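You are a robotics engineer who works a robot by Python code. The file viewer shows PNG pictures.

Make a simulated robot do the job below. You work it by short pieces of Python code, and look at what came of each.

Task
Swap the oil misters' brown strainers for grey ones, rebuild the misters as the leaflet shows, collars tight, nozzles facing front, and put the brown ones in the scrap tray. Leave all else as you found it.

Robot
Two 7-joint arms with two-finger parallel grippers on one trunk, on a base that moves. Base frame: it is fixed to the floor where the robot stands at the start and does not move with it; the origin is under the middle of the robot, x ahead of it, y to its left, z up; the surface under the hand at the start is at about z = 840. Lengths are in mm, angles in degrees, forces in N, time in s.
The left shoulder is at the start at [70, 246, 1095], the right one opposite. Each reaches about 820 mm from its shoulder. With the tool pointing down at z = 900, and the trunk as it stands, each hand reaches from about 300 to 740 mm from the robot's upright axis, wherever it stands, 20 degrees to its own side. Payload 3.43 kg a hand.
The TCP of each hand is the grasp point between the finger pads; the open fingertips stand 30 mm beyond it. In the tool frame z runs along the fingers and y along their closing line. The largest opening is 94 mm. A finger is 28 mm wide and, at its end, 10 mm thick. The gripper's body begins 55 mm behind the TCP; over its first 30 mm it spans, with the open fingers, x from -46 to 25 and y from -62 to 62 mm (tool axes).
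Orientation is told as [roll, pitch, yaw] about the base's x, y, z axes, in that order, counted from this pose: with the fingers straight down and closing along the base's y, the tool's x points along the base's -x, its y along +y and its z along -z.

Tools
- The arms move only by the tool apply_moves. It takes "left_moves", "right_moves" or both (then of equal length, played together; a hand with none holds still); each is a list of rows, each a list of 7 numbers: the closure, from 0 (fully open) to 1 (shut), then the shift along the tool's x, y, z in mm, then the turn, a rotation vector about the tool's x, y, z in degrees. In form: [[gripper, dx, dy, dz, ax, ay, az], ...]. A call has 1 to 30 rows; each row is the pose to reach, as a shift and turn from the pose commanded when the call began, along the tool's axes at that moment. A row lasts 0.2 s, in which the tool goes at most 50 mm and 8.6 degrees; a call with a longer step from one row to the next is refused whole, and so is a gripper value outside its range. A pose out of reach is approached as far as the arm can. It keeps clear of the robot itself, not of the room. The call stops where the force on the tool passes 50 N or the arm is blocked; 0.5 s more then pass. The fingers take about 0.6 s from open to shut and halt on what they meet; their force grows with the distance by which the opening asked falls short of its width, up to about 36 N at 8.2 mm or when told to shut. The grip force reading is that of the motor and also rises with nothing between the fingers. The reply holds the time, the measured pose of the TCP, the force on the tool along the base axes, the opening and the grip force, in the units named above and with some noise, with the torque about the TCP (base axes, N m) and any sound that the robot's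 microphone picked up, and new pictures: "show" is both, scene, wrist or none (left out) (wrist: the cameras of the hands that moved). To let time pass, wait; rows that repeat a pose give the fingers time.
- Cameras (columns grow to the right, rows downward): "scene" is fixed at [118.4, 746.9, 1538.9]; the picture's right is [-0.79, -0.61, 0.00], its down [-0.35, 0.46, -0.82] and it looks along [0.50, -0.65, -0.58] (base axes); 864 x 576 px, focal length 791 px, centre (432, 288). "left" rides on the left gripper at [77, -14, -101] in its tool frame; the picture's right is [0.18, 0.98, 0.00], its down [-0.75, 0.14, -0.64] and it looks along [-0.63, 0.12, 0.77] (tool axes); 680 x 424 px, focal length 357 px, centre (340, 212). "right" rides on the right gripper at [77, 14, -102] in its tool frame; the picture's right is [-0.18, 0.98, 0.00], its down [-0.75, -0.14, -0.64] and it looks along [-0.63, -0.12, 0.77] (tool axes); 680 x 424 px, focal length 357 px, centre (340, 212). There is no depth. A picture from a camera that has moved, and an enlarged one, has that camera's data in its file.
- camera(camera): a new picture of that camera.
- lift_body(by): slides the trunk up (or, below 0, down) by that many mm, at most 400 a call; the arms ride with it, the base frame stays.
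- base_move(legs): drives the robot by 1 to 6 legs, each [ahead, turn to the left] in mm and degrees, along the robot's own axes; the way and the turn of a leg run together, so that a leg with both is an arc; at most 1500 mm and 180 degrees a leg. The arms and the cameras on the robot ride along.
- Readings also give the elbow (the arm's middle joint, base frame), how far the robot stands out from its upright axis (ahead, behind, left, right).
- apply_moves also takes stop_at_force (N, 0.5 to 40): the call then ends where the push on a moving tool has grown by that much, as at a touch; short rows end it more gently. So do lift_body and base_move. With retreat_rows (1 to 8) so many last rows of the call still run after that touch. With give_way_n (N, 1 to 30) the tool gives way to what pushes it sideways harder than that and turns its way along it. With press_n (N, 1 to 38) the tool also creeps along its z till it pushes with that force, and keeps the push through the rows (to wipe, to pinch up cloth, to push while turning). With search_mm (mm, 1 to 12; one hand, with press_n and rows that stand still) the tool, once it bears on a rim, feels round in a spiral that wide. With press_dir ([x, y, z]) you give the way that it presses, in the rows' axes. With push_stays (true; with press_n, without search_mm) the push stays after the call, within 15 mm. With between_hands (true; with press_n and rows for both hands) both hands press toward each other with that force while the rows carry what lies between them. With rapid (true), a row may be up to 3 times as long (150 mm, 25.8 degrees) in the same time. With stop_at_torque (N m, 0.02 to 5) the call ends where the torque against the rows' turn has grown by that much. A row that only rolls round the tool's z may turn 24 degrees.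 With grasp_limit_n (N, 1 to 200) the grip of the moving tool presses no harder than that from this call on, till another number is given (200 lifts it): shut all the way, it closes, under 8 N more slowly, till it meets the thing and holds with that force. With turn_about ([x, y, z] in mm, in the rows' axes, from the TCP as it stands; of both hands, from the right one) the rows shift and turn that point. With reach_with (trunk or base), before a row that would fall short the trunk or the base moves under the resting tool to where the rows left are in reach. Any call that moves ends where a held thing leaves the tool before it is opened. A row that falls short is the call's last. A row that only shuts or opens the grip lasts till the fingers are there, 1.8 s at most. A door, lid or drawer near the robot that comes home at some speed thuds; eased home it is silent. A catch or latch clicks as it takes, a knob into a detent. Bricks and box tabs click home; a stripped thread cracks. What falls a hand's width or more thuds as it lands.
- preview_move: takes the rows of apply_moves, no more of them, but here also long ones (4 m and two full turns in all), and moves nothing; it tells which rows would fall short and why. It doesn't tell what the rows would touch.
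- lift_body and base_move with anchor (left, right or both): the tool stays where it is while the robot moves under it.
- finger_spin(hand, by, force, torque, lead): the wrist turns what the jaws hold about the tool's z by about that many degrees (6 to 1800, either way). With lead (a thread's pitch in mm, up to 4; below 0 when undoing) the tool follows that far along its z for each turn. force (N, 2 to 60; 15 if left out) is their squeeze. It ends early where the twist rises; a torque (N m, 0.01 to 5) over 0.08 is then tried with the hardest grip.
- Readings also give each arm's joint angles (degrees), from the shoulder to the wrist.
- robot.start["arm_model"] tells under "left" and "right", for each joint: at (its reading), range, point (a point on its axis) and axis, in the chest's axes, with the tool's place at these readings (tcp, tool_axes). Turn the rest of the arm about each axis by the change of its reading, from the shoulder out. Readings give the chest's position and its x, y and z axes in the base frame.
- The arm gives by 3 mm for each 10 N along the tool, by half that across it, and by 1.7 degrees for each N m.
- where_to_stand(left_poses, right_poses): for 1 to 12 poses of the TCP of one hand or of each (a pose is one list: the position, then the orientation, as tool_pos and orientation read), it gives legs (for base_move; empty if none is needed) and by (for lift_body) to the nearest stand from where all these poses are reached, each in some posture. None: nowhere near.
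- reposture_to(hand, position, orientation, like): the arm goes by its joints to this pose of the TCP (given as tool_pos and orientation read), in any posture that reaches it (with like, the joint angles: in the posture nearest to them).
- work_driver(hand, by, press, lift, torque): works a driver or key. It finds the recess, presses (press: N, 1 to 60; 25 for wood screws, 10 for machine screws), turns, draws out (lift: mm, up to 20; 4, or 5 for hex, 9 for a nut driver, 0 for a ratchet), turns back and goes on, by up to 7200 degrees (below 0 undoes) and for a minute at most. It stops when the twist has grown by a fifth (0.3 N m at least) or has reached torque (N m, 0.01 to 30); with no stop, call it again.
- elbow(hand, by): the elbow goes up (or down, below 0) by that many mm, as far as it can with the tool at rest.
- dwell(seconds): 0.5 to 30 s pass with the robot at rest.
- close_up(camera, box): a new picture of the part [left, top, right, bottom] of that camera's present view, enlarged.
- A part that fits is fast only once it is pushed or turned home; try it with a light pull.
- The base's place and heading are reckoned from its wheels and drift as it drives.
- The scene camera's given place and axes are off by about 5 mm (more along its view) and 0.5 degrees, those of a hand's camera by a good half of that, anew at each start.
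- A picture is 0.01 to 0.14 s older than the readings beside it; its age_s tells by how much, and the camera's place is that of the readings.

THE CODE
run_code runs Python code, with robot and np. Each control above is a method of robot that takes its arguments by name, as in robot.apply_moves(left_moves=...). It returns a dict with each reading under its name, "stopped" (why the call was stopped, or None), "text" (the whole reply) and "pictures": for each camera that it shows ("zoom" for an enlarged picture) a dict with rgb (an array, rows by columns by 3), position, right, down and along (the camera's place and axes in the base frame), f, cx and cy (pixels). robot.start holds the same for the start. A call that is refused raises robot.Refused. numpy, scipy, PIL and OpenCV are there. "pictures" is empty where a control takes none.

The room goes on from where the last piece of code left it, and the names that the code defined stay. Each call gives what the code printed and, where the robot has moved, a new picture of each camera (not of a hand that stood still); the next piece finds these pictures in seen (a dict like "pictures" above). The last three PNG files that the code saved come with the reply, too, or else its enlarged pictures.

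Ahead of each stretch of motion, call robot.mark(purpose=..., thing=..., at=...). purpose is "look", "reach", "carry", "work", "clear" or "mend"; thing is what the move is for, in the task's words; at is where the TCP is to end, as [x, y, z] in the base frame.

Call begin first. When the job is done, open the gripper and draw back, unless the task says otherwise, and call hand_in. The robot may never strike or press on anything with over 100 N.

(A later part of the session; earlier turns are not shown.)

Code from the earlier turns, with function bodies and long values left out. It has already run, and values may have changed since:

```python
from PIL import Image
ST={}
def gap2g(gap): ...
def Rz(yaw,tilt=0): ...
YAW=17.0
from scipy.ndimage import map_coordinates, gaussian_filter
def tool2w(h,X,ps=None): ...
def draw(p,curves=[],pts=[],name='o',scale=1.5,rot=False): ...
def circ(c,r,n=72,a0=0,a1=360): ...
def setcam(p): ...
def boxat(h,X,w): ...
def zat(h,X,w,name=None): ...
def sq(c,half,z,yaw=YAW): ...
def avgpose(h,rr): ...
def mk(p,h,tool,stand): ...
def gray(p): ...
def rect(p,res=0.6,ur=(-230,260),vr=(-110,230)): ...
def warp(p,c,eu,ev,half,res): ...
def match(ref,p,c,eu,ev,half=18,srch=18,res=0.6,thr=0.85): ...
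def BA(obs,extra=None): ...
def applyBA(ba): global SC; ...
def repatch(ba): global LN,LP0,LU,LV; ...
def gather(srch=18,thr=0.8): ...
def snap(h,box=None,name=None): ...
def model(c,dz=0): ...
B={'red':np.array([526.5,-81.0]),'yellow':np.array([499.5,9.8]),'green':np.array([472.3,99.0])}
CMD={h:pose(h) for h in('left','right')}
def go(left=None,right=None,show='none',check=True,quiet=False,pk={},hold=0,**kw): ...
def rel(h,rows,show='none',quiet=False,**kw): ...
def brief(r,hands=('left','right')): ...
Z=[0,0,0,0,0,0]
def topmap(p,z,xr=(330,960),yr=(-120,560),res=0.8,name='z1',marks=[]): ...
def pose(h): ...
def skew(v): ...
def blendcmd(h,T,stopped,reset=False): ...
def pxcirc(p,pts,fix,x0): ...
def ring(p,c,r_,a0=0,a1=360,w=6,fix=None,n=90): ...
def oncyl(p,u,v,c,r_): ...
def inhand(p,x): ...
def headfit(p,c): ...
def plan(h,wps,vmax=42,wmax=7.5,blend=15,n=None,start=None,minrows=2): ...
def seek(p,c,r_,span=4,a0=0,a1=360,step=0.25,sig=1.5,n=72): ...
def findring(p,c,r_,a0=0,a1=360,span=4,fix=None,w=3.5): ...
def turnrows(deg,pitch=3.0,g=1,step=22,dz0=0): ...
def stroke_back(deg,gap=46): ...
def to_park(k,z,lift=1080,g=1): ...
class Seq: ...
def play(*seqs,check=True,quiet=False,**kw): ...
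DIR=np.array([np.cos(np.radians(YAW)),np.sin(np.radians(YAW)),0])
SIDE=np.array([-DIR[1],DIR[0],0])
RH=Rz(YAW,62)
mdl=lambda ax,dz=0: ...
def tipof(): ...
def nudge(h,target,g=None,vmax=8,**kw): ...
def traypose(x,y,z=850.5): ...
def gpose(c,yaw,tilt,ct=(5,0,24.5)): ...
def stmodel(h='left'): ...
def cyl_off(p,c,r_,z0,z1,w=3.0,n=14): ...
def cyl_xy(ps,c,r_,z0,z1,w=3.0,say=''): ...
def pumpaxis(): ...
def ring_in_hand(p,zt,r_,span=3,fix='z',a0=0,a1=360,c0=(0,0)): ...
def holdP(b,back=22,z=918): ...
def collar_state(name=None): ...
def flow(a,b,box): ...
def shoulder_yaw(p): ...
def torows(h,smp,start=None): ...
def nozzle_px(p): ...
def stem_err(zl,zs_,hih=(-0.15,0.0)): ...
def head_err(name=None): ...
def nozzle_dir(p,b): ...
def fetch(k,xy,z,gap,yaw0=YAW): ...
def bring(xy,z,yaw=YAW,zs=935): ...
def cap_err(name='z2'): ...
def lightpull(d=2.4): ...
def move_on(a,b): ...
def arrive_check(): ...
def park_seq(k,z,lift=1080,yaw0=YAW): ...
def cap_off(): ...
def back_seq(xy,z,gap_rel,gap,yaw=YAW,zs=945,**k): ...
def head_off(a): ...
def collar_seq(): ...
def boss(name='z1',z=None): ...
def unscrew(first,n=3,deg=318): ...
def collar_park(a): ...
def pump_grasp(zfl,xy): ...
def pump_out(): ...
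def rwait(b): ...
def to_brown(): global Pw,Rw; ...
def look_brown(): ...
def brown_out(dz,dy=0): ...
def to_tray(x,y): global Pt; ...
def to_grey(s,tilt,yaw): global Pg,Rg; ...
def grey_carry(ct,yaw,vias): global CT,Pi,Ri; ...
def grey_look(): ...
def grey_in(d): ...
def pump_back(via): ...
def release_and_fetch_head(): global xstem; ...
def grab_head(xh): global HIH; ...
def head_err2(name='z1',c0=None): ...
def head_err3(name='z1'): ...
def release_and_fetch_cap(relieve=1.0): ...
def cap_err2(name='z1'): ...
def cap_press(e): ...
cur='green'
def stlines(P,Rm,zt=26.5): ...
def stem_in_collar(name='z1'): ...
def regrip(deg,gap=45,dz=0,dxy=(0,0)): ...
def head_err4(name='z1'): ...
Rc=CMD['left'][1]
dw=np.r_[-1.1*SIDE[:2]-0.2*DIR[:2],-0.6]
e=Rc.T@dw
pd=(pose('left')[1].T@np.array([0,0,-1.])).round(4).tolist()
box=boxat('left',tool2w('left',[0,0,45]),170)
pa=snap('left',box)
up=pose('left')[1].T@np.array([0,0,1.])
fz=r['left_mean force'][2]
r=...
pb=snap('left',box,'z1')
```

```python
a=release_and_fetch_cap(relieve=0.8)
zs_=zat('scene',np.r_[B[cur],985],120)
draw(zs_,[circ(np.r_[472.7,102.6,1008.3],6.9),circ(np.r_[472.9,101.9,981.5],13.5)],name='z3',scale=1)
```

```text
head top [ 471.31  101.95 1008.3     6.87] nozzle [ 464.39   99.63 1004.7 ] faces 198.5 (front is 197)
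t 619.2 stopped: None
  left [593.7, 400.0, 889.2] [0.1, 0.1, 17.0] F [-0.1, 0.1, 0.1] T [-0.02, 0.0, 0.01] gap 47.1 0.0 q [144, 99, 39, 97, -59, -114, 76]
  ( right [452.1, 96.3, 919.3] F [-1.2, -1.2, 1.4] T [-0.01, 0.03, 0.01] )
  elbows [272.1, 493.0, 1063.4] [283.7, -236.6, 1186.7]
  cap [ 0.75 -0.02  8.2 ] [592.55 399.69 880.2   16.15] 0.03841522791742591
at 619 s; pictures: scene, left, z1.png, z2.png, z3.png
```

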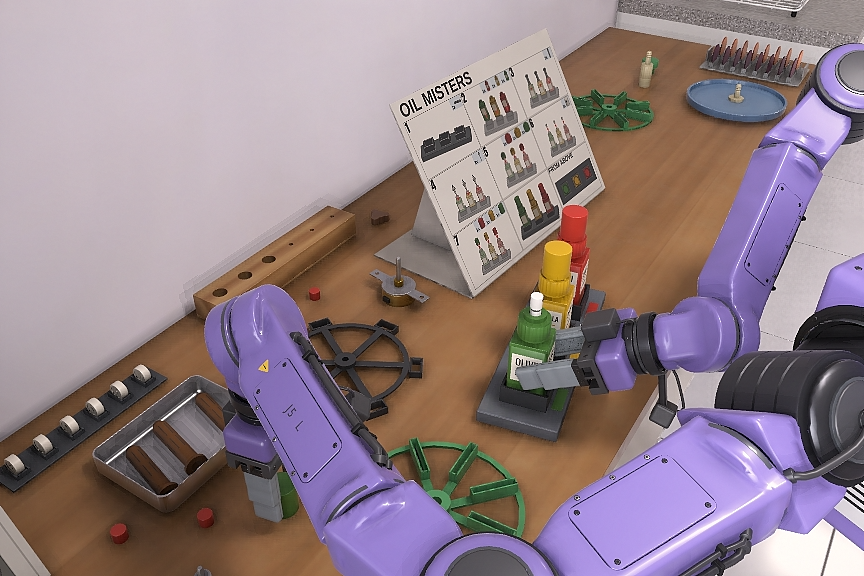

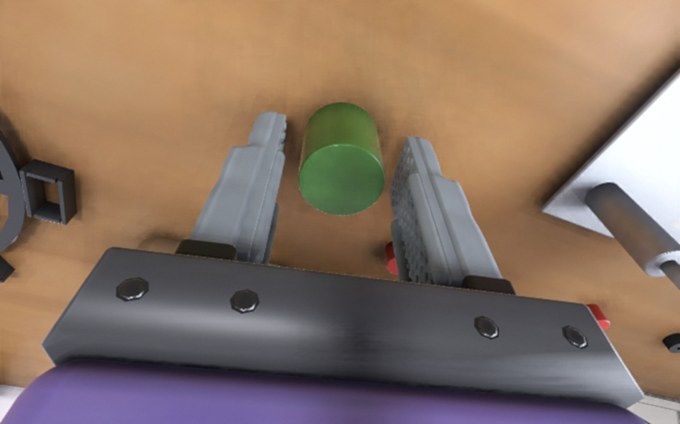

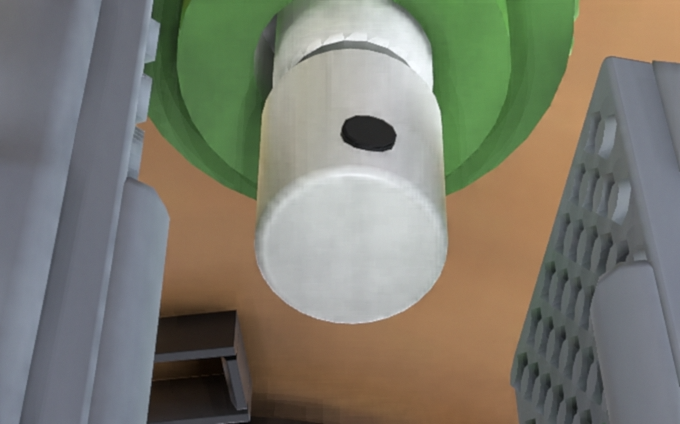

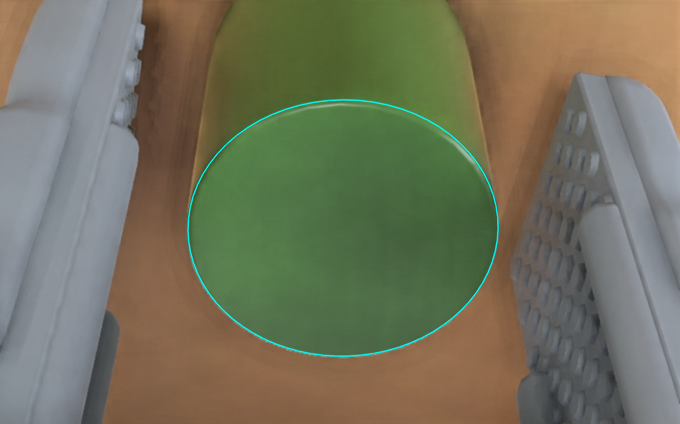

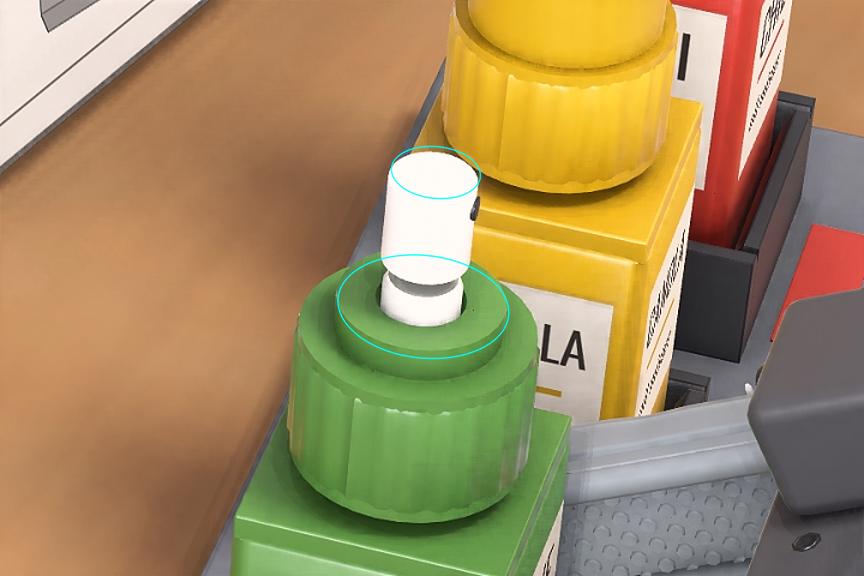

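```python
r=rel('left',[[1]+Z],grasp_limit_n=26)
zl=zat('left',tool2w('left',[0,0,26]),200);P=zl['tool'][0]
xb_,m,e=findring(zl,np.r_[P[:2],841],16.5,a0=145,a1=255,span=3,fix={'z':841,'r':16.5});CIH=inhand(zl,xb_)[:2];print('foot',inhand(zl,xb_),m)
if not 31<ST['left_finger_gap']<34.5 or np.linalg.norm(CIH)>2.5: raise Exception('look')
xy=np.array([473.2,101.9])-(Rz(YAW)@np.r_[CIH,0])[:2]
robot.mark(purpose='carry',thing='green mister cap',at=[*xy,1034])
r=play(bring(xy,1034))
e1,e2=cap_err2();print(CMD['left'][0],pose('left')[0])
```

```text
t 620.4 stopped: None
  left [593.5, 400.2, 889.0] [0.1, 0.0, 17.0] F [-0.1, 0.1, 0.7] T [-0.03, -0.01, 0.0] gap 32.8 23.3 q [144, 99, 39, 98, -59, -114, 76]
foot [-1.21 -0.07 47.4 ] 0.033673076371020016
t 623.8 stopped: None
  left [473.7, 102.2, 1033.7] [0.1, 0.0, 17.0] F [-0.5, 0.0, -0.3] T [0.01, 0.01, 0.01] gap 32.8 22.8 q [145, 61, 53, 124, -28, -108, 125]
  ( right [452.2, 95.7, 919.2] F [-1.5, 1.0, 3.0] T [0.01, -0.04, 0.05] )
  elbows [355.9, 415.4, 1218.9] [281.3, -237.5, 1184.9]
  boss base [473.9  101.01 975.5   13.5 ] 0.02851207105240583 collar [473.67 100.93 975.5   18.8 ] 0.031084063676360074 cap [474.26 101.77 986.36] err [-0.36 -0.76] [-0.59 -0.84]
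[ 472.42  101.5  1033.94] [ 473.12  101.39 1033.86]
at 624 s; pictures: scene, left, z1.png
```

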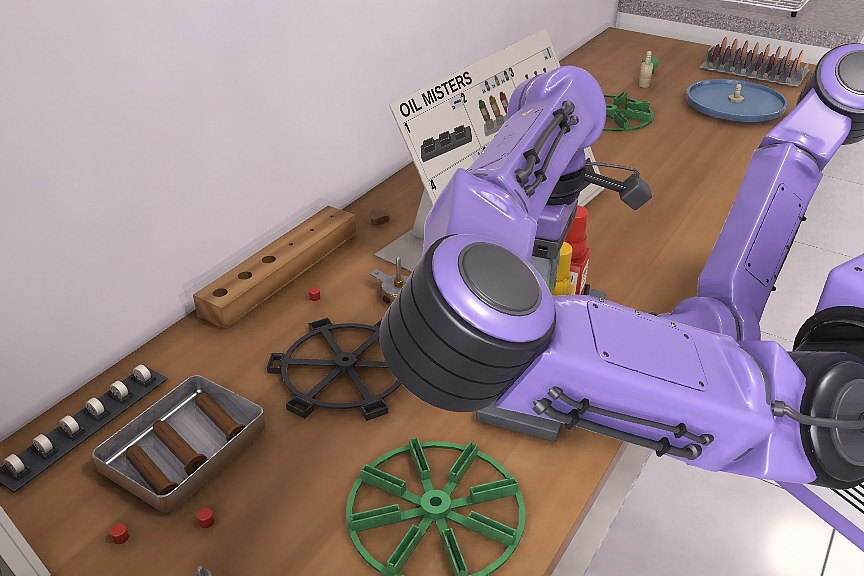

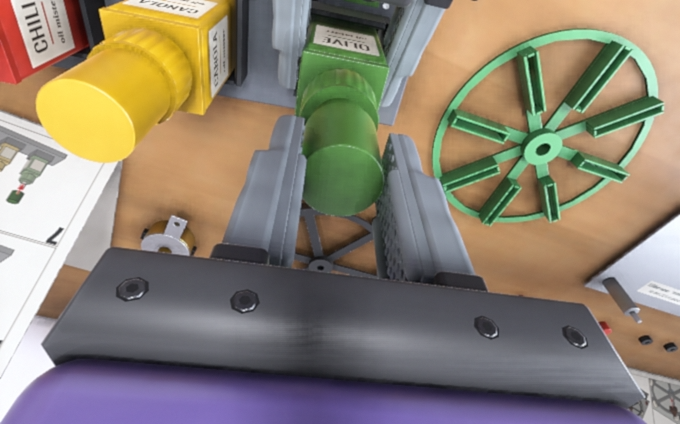

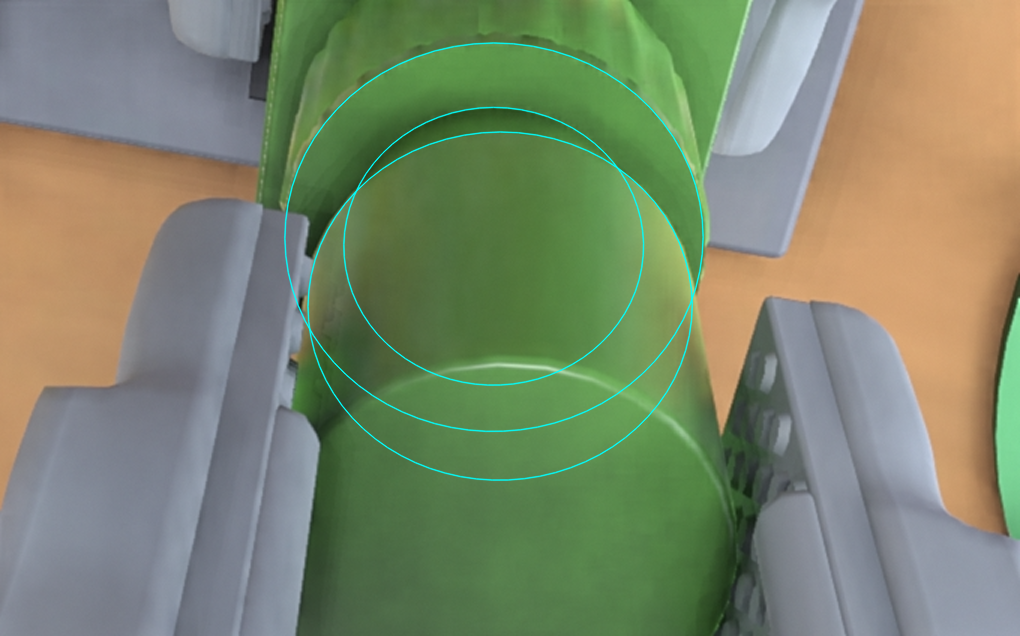

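```python
e=CMD['left'][1].T@np.r_[(e1+e2)/2*0.8,0]
robot.mark(purpose='work',thing='green mister cap, press on',at=[*xy,1024])
r=rel('left',[[1,e[0],e[1],d,0,0,0] for d in np.arange(2,24.1,2)],stop_at_force=17)
zl=zat('left',np.r_[B[cur],990],190,'z1')
```

```text
t 626.4 stopped: stopped in row 11 (left hand): the force on the tool changed by as much as was asked; the commanded pose now lies on the row's line, as far along as the tool got
  left [471.7, 100.0, 1023.5] [-0.1, 0.0, 17.0] F [-0.2, -0.5, 0.3] T [-0.08, -0.1, 0.01] gap 32.8 22.7 q [143, 62, 54, 124, -30, -107, 126]
  ( right [452.1, 95.7, 919.2] F [-0.6, 0.5, 3.4] T [0.01, -0.02, 0.0] )
  | heard: snap
  | stopped in row 11 (left hand): the force on the tool changed by as much as was asked; the commanded pose now lies on the row's line, as far along as the tool got
at 626 s; pictures: scene, left, z1.png
```

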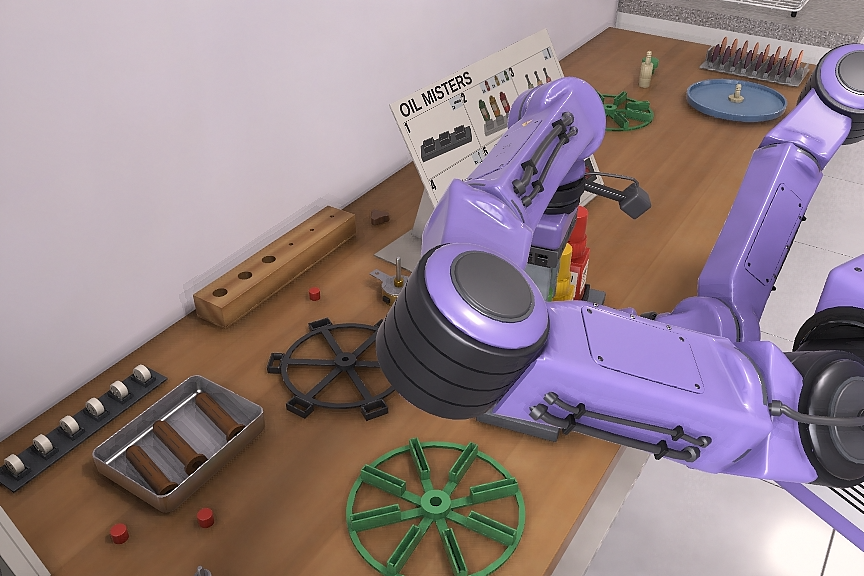

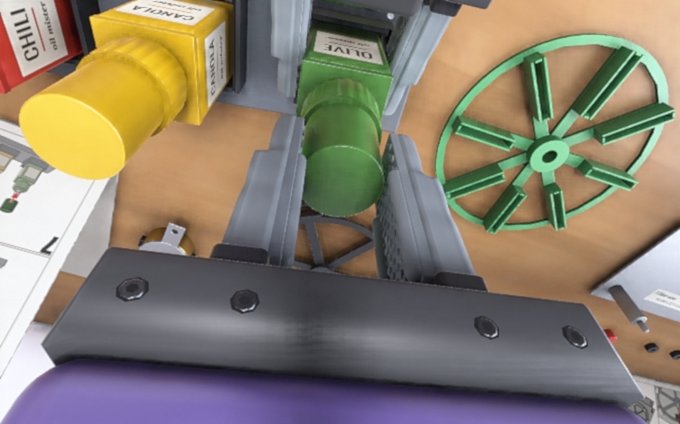

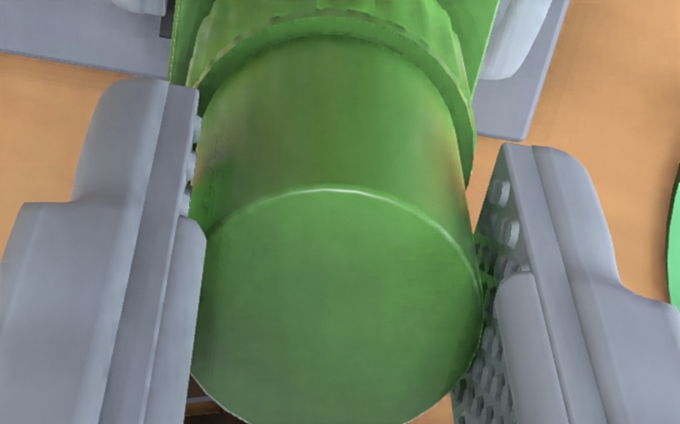

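```python
robot.mark(purpose='work',thing='green mister cap, light pull',at=[*xy,1024.5])
r=lightpull();print(ST['left_tool_pos'],ST['left_force'])
```

```text
pull [-0.16, -0.35, -5.56] right [-0.8, -0.1, 4.3] [] shift (0.997, array([-0.02, -0.03], dtype=float32))
[471.6, 100.1, 1023.7] [-0.5, 0.4, -5.1]
at 627 s; pictures: scene, 1058_zoom.png, 1060_zoom.png
```

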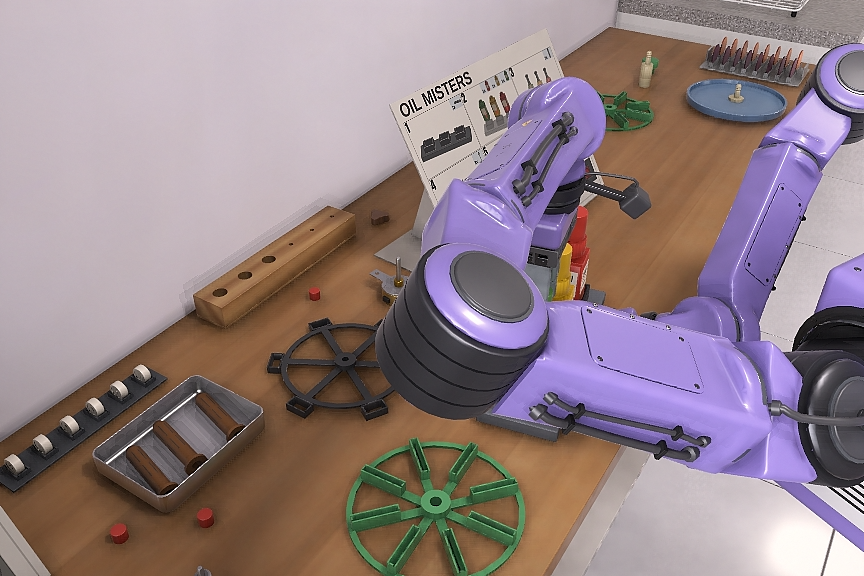

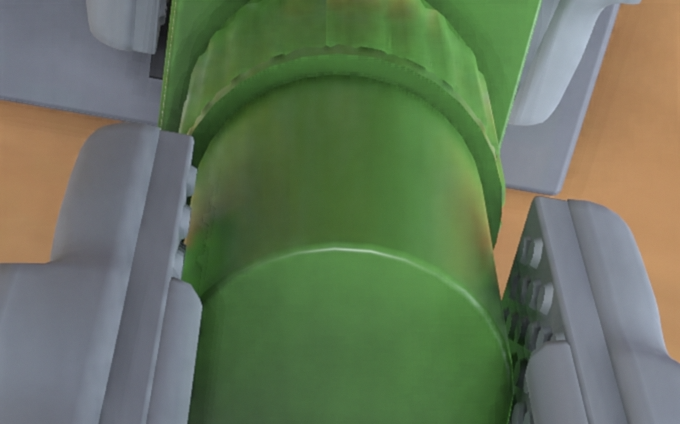

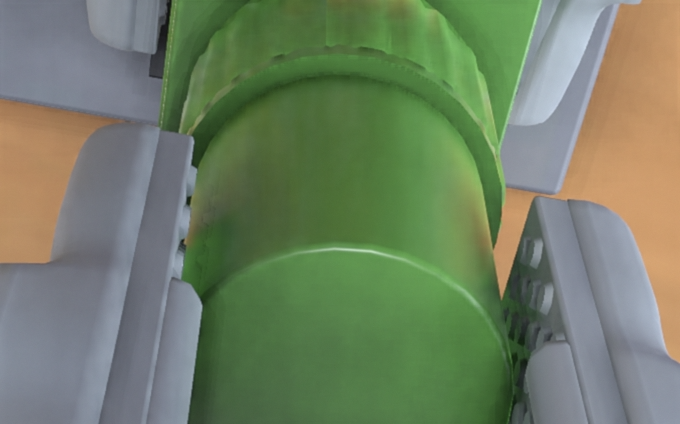

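```python
p,_=CMD['left'];q,_=CMD['right'];gl=gap2g(48);gr=gap2g(63)
L=Seq('left').grip(gl,3).mv((np.r_[p[:2],1075],Rz(YAW),gl),(np.array([500,160,1095.]),Rz(YAW),0.2),(np.array([560,300,1070.]),Rz(YAW),0),vmax=36)
Pr=np.array([405,-120,1010.])
R=Seq('right').wait(2).grip(gr,3).mv((holdP(cur,80,924),RH,gr),(holdP(cur,100,960)-60*SIDE,Rz(22,62),0.15),(Pr,Rz(35,62),0),vmax=30,blend=10)
print(len(L.smp),len(R.smp),[np.round(s[0]) for s in R.smp[4:]])
robot.mark(purpose='clear',thing='green mister',at=[560,300,1070])
r=play(L,R)
zs_=zat('scene',np.array([500,10,935.]),260,'z1');zr=snap('right',None,'z2')
```

```text
13 17 [array([452.,  95., 918.]), array([437.,  91., 920.]), array([409.,  82., 923.]), array([396.,  65., 931.]), array([395.,  41., 945.]), array([394.,  16., 959.]), array([396., -11., 970.]), array([398., -38., 980.]), array([401., -65., 990.]), array([403., -92., 999.]), array([ 404., -110., 1006.]), array([ 405., -118., 1009.]), array([ 405., -120., 1010.])]
t 632.6 stopped: None
  left [561.8, 299.3, 1069.8] [0.0, 0.1, 17.1] F [-0.7, -0.6, -0.9] T [0.0, -0.01, -0.02] gap 92.3 0.0 q [157, 84, 47, 105, -21, -144, 114]
  right [404.9, -119.2, 1008.6] [-0.2, -62.5, 34.5] F [0.1, -1.2, -1.1] T [0.0, 0.03, 0.0] gap 94.0 0.1 q [133, 45, 52, 142, -147, -31, 101]
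  elbows [304.9, 479.1, 1133.1] [105.7, -475.2, 1233.0]
at 633 s; pictures: scene, right, left, z1.png, z2.png
```

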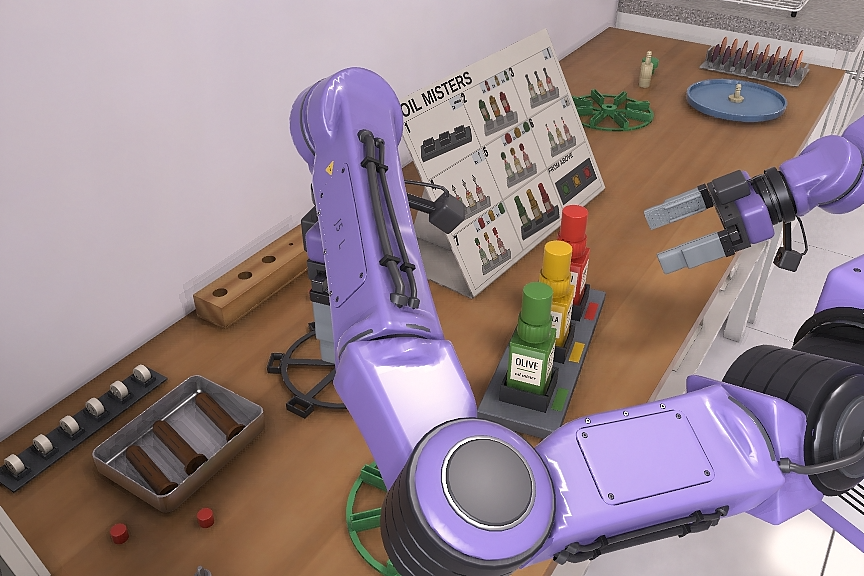

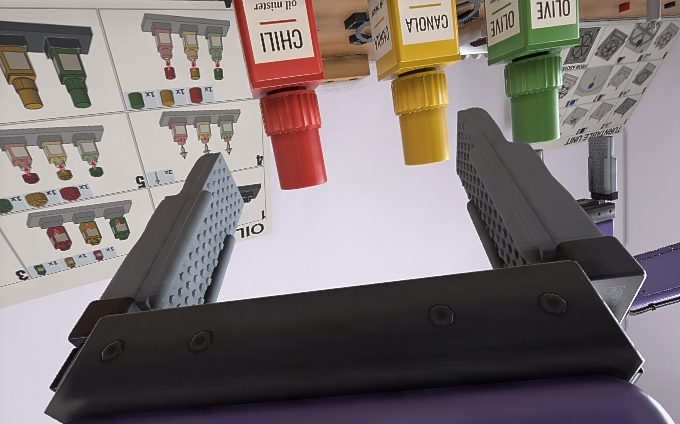

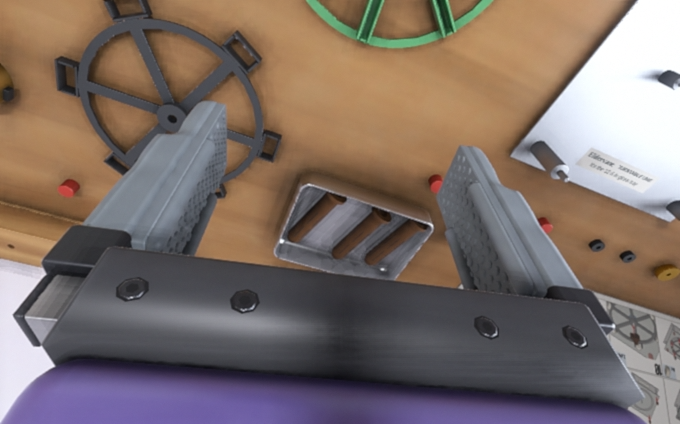

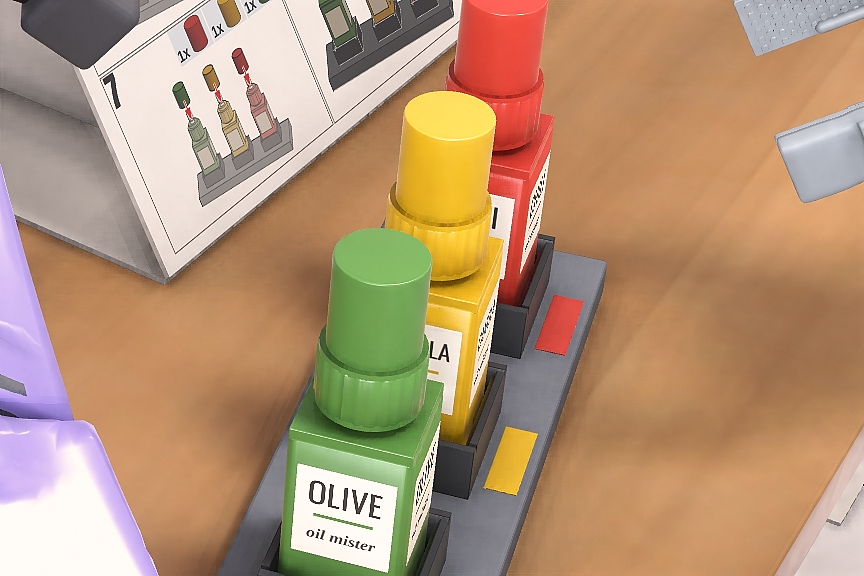

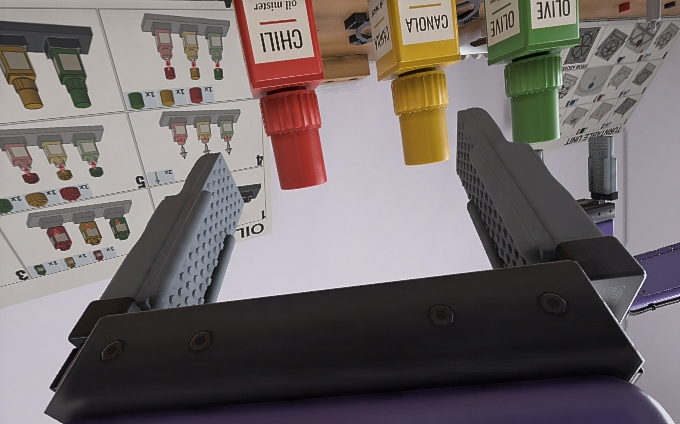

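```python
s0=robot.start['pictures']['scene']['rgb'];s1=snap('scene')['rgb']
Image.fromarray(np.vstack([s0,s1])).save('f1.png')
ims=[]
for b in('red','yellow','green'):
    z=zat('right',np.r_[B[b],978],190 if b=='red' else 170);ims.append(z['rgb'][::-1,::-1][:,120:560])
Image.fromarray(np.hstack(ims)).save('f2.png')
d=np.abs(gaussian_filter(s0.astype(float),(1,1,0))-gaussian_filter(s1.astype(float),(1,1,0))).max(2)
Image.fromarray(np.clip(d*3,0,255).astype(np.uint8)).save('f3.png')
```

```text
at 633 s; pictures: f1.png, f2.png, f3.png
```

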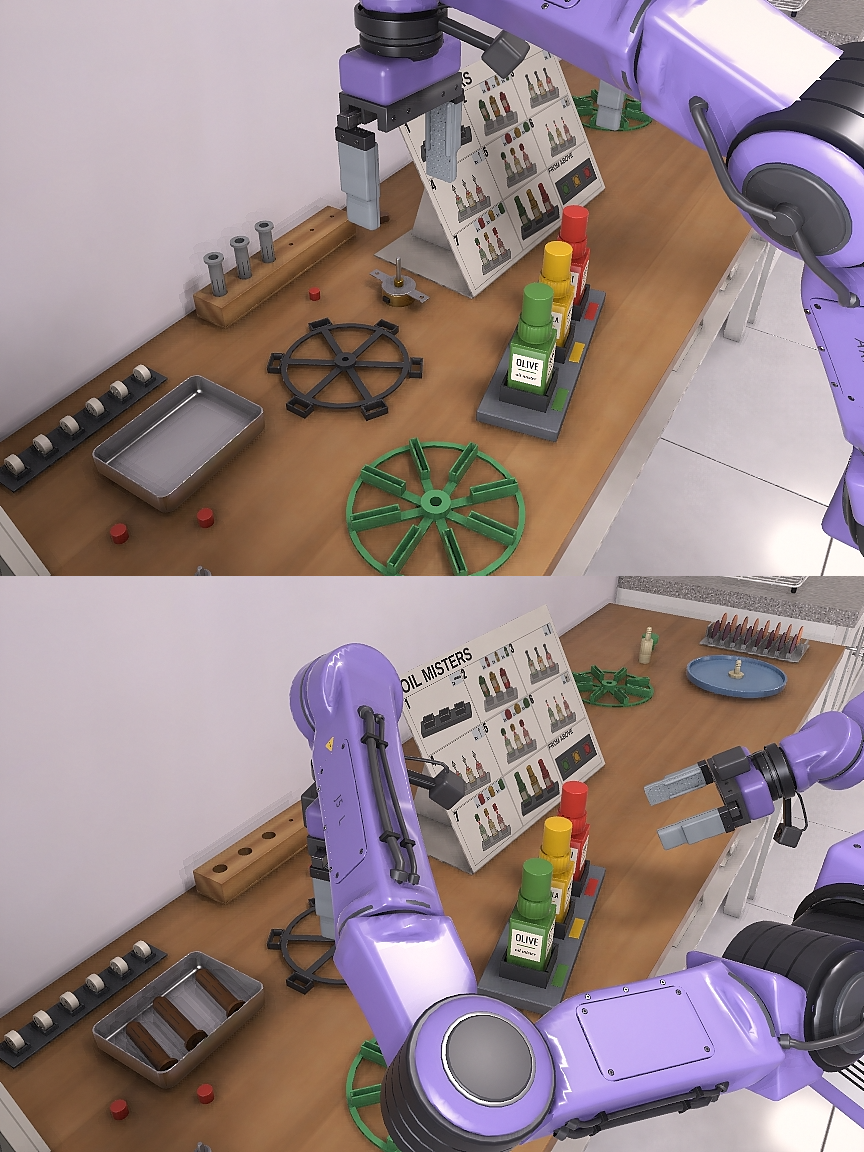

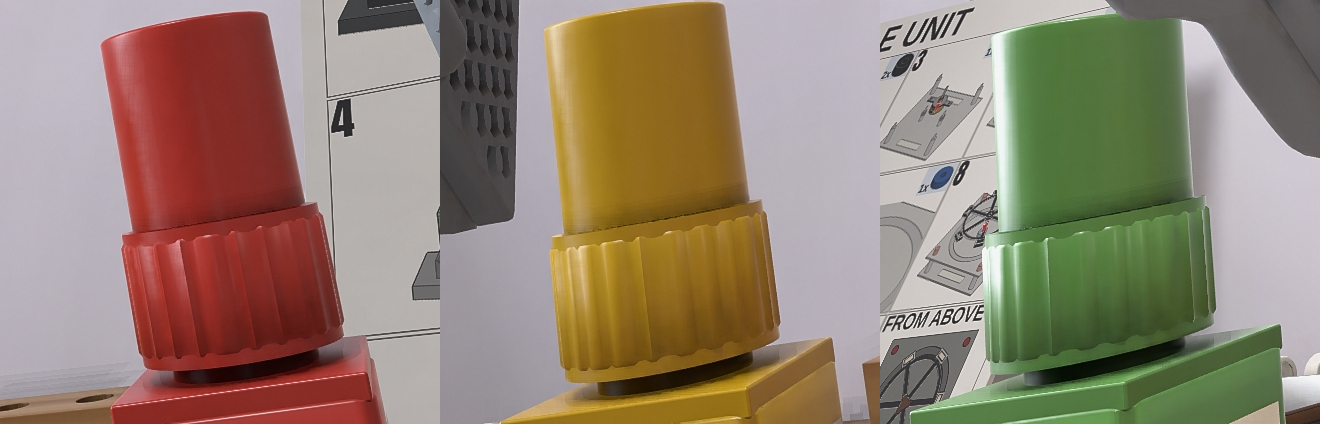

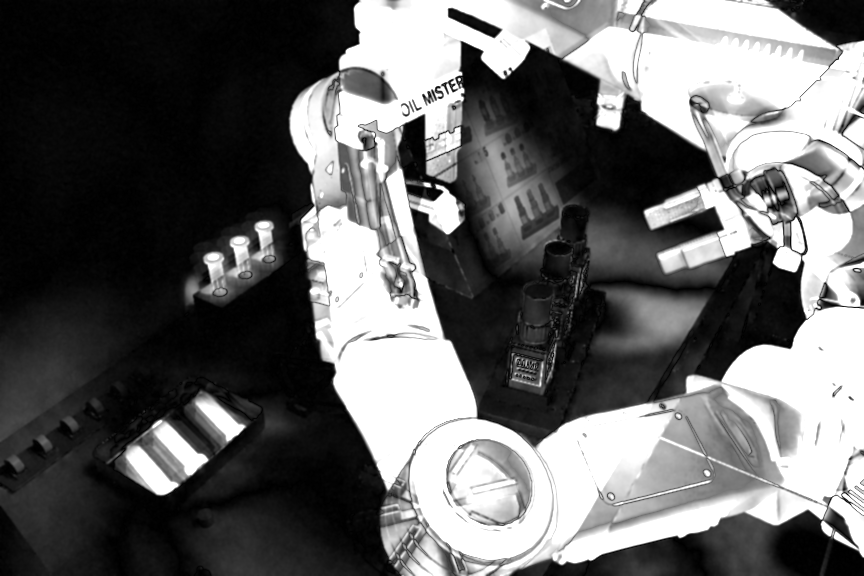

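Request:
hand_in()

```text
Handed in.
```

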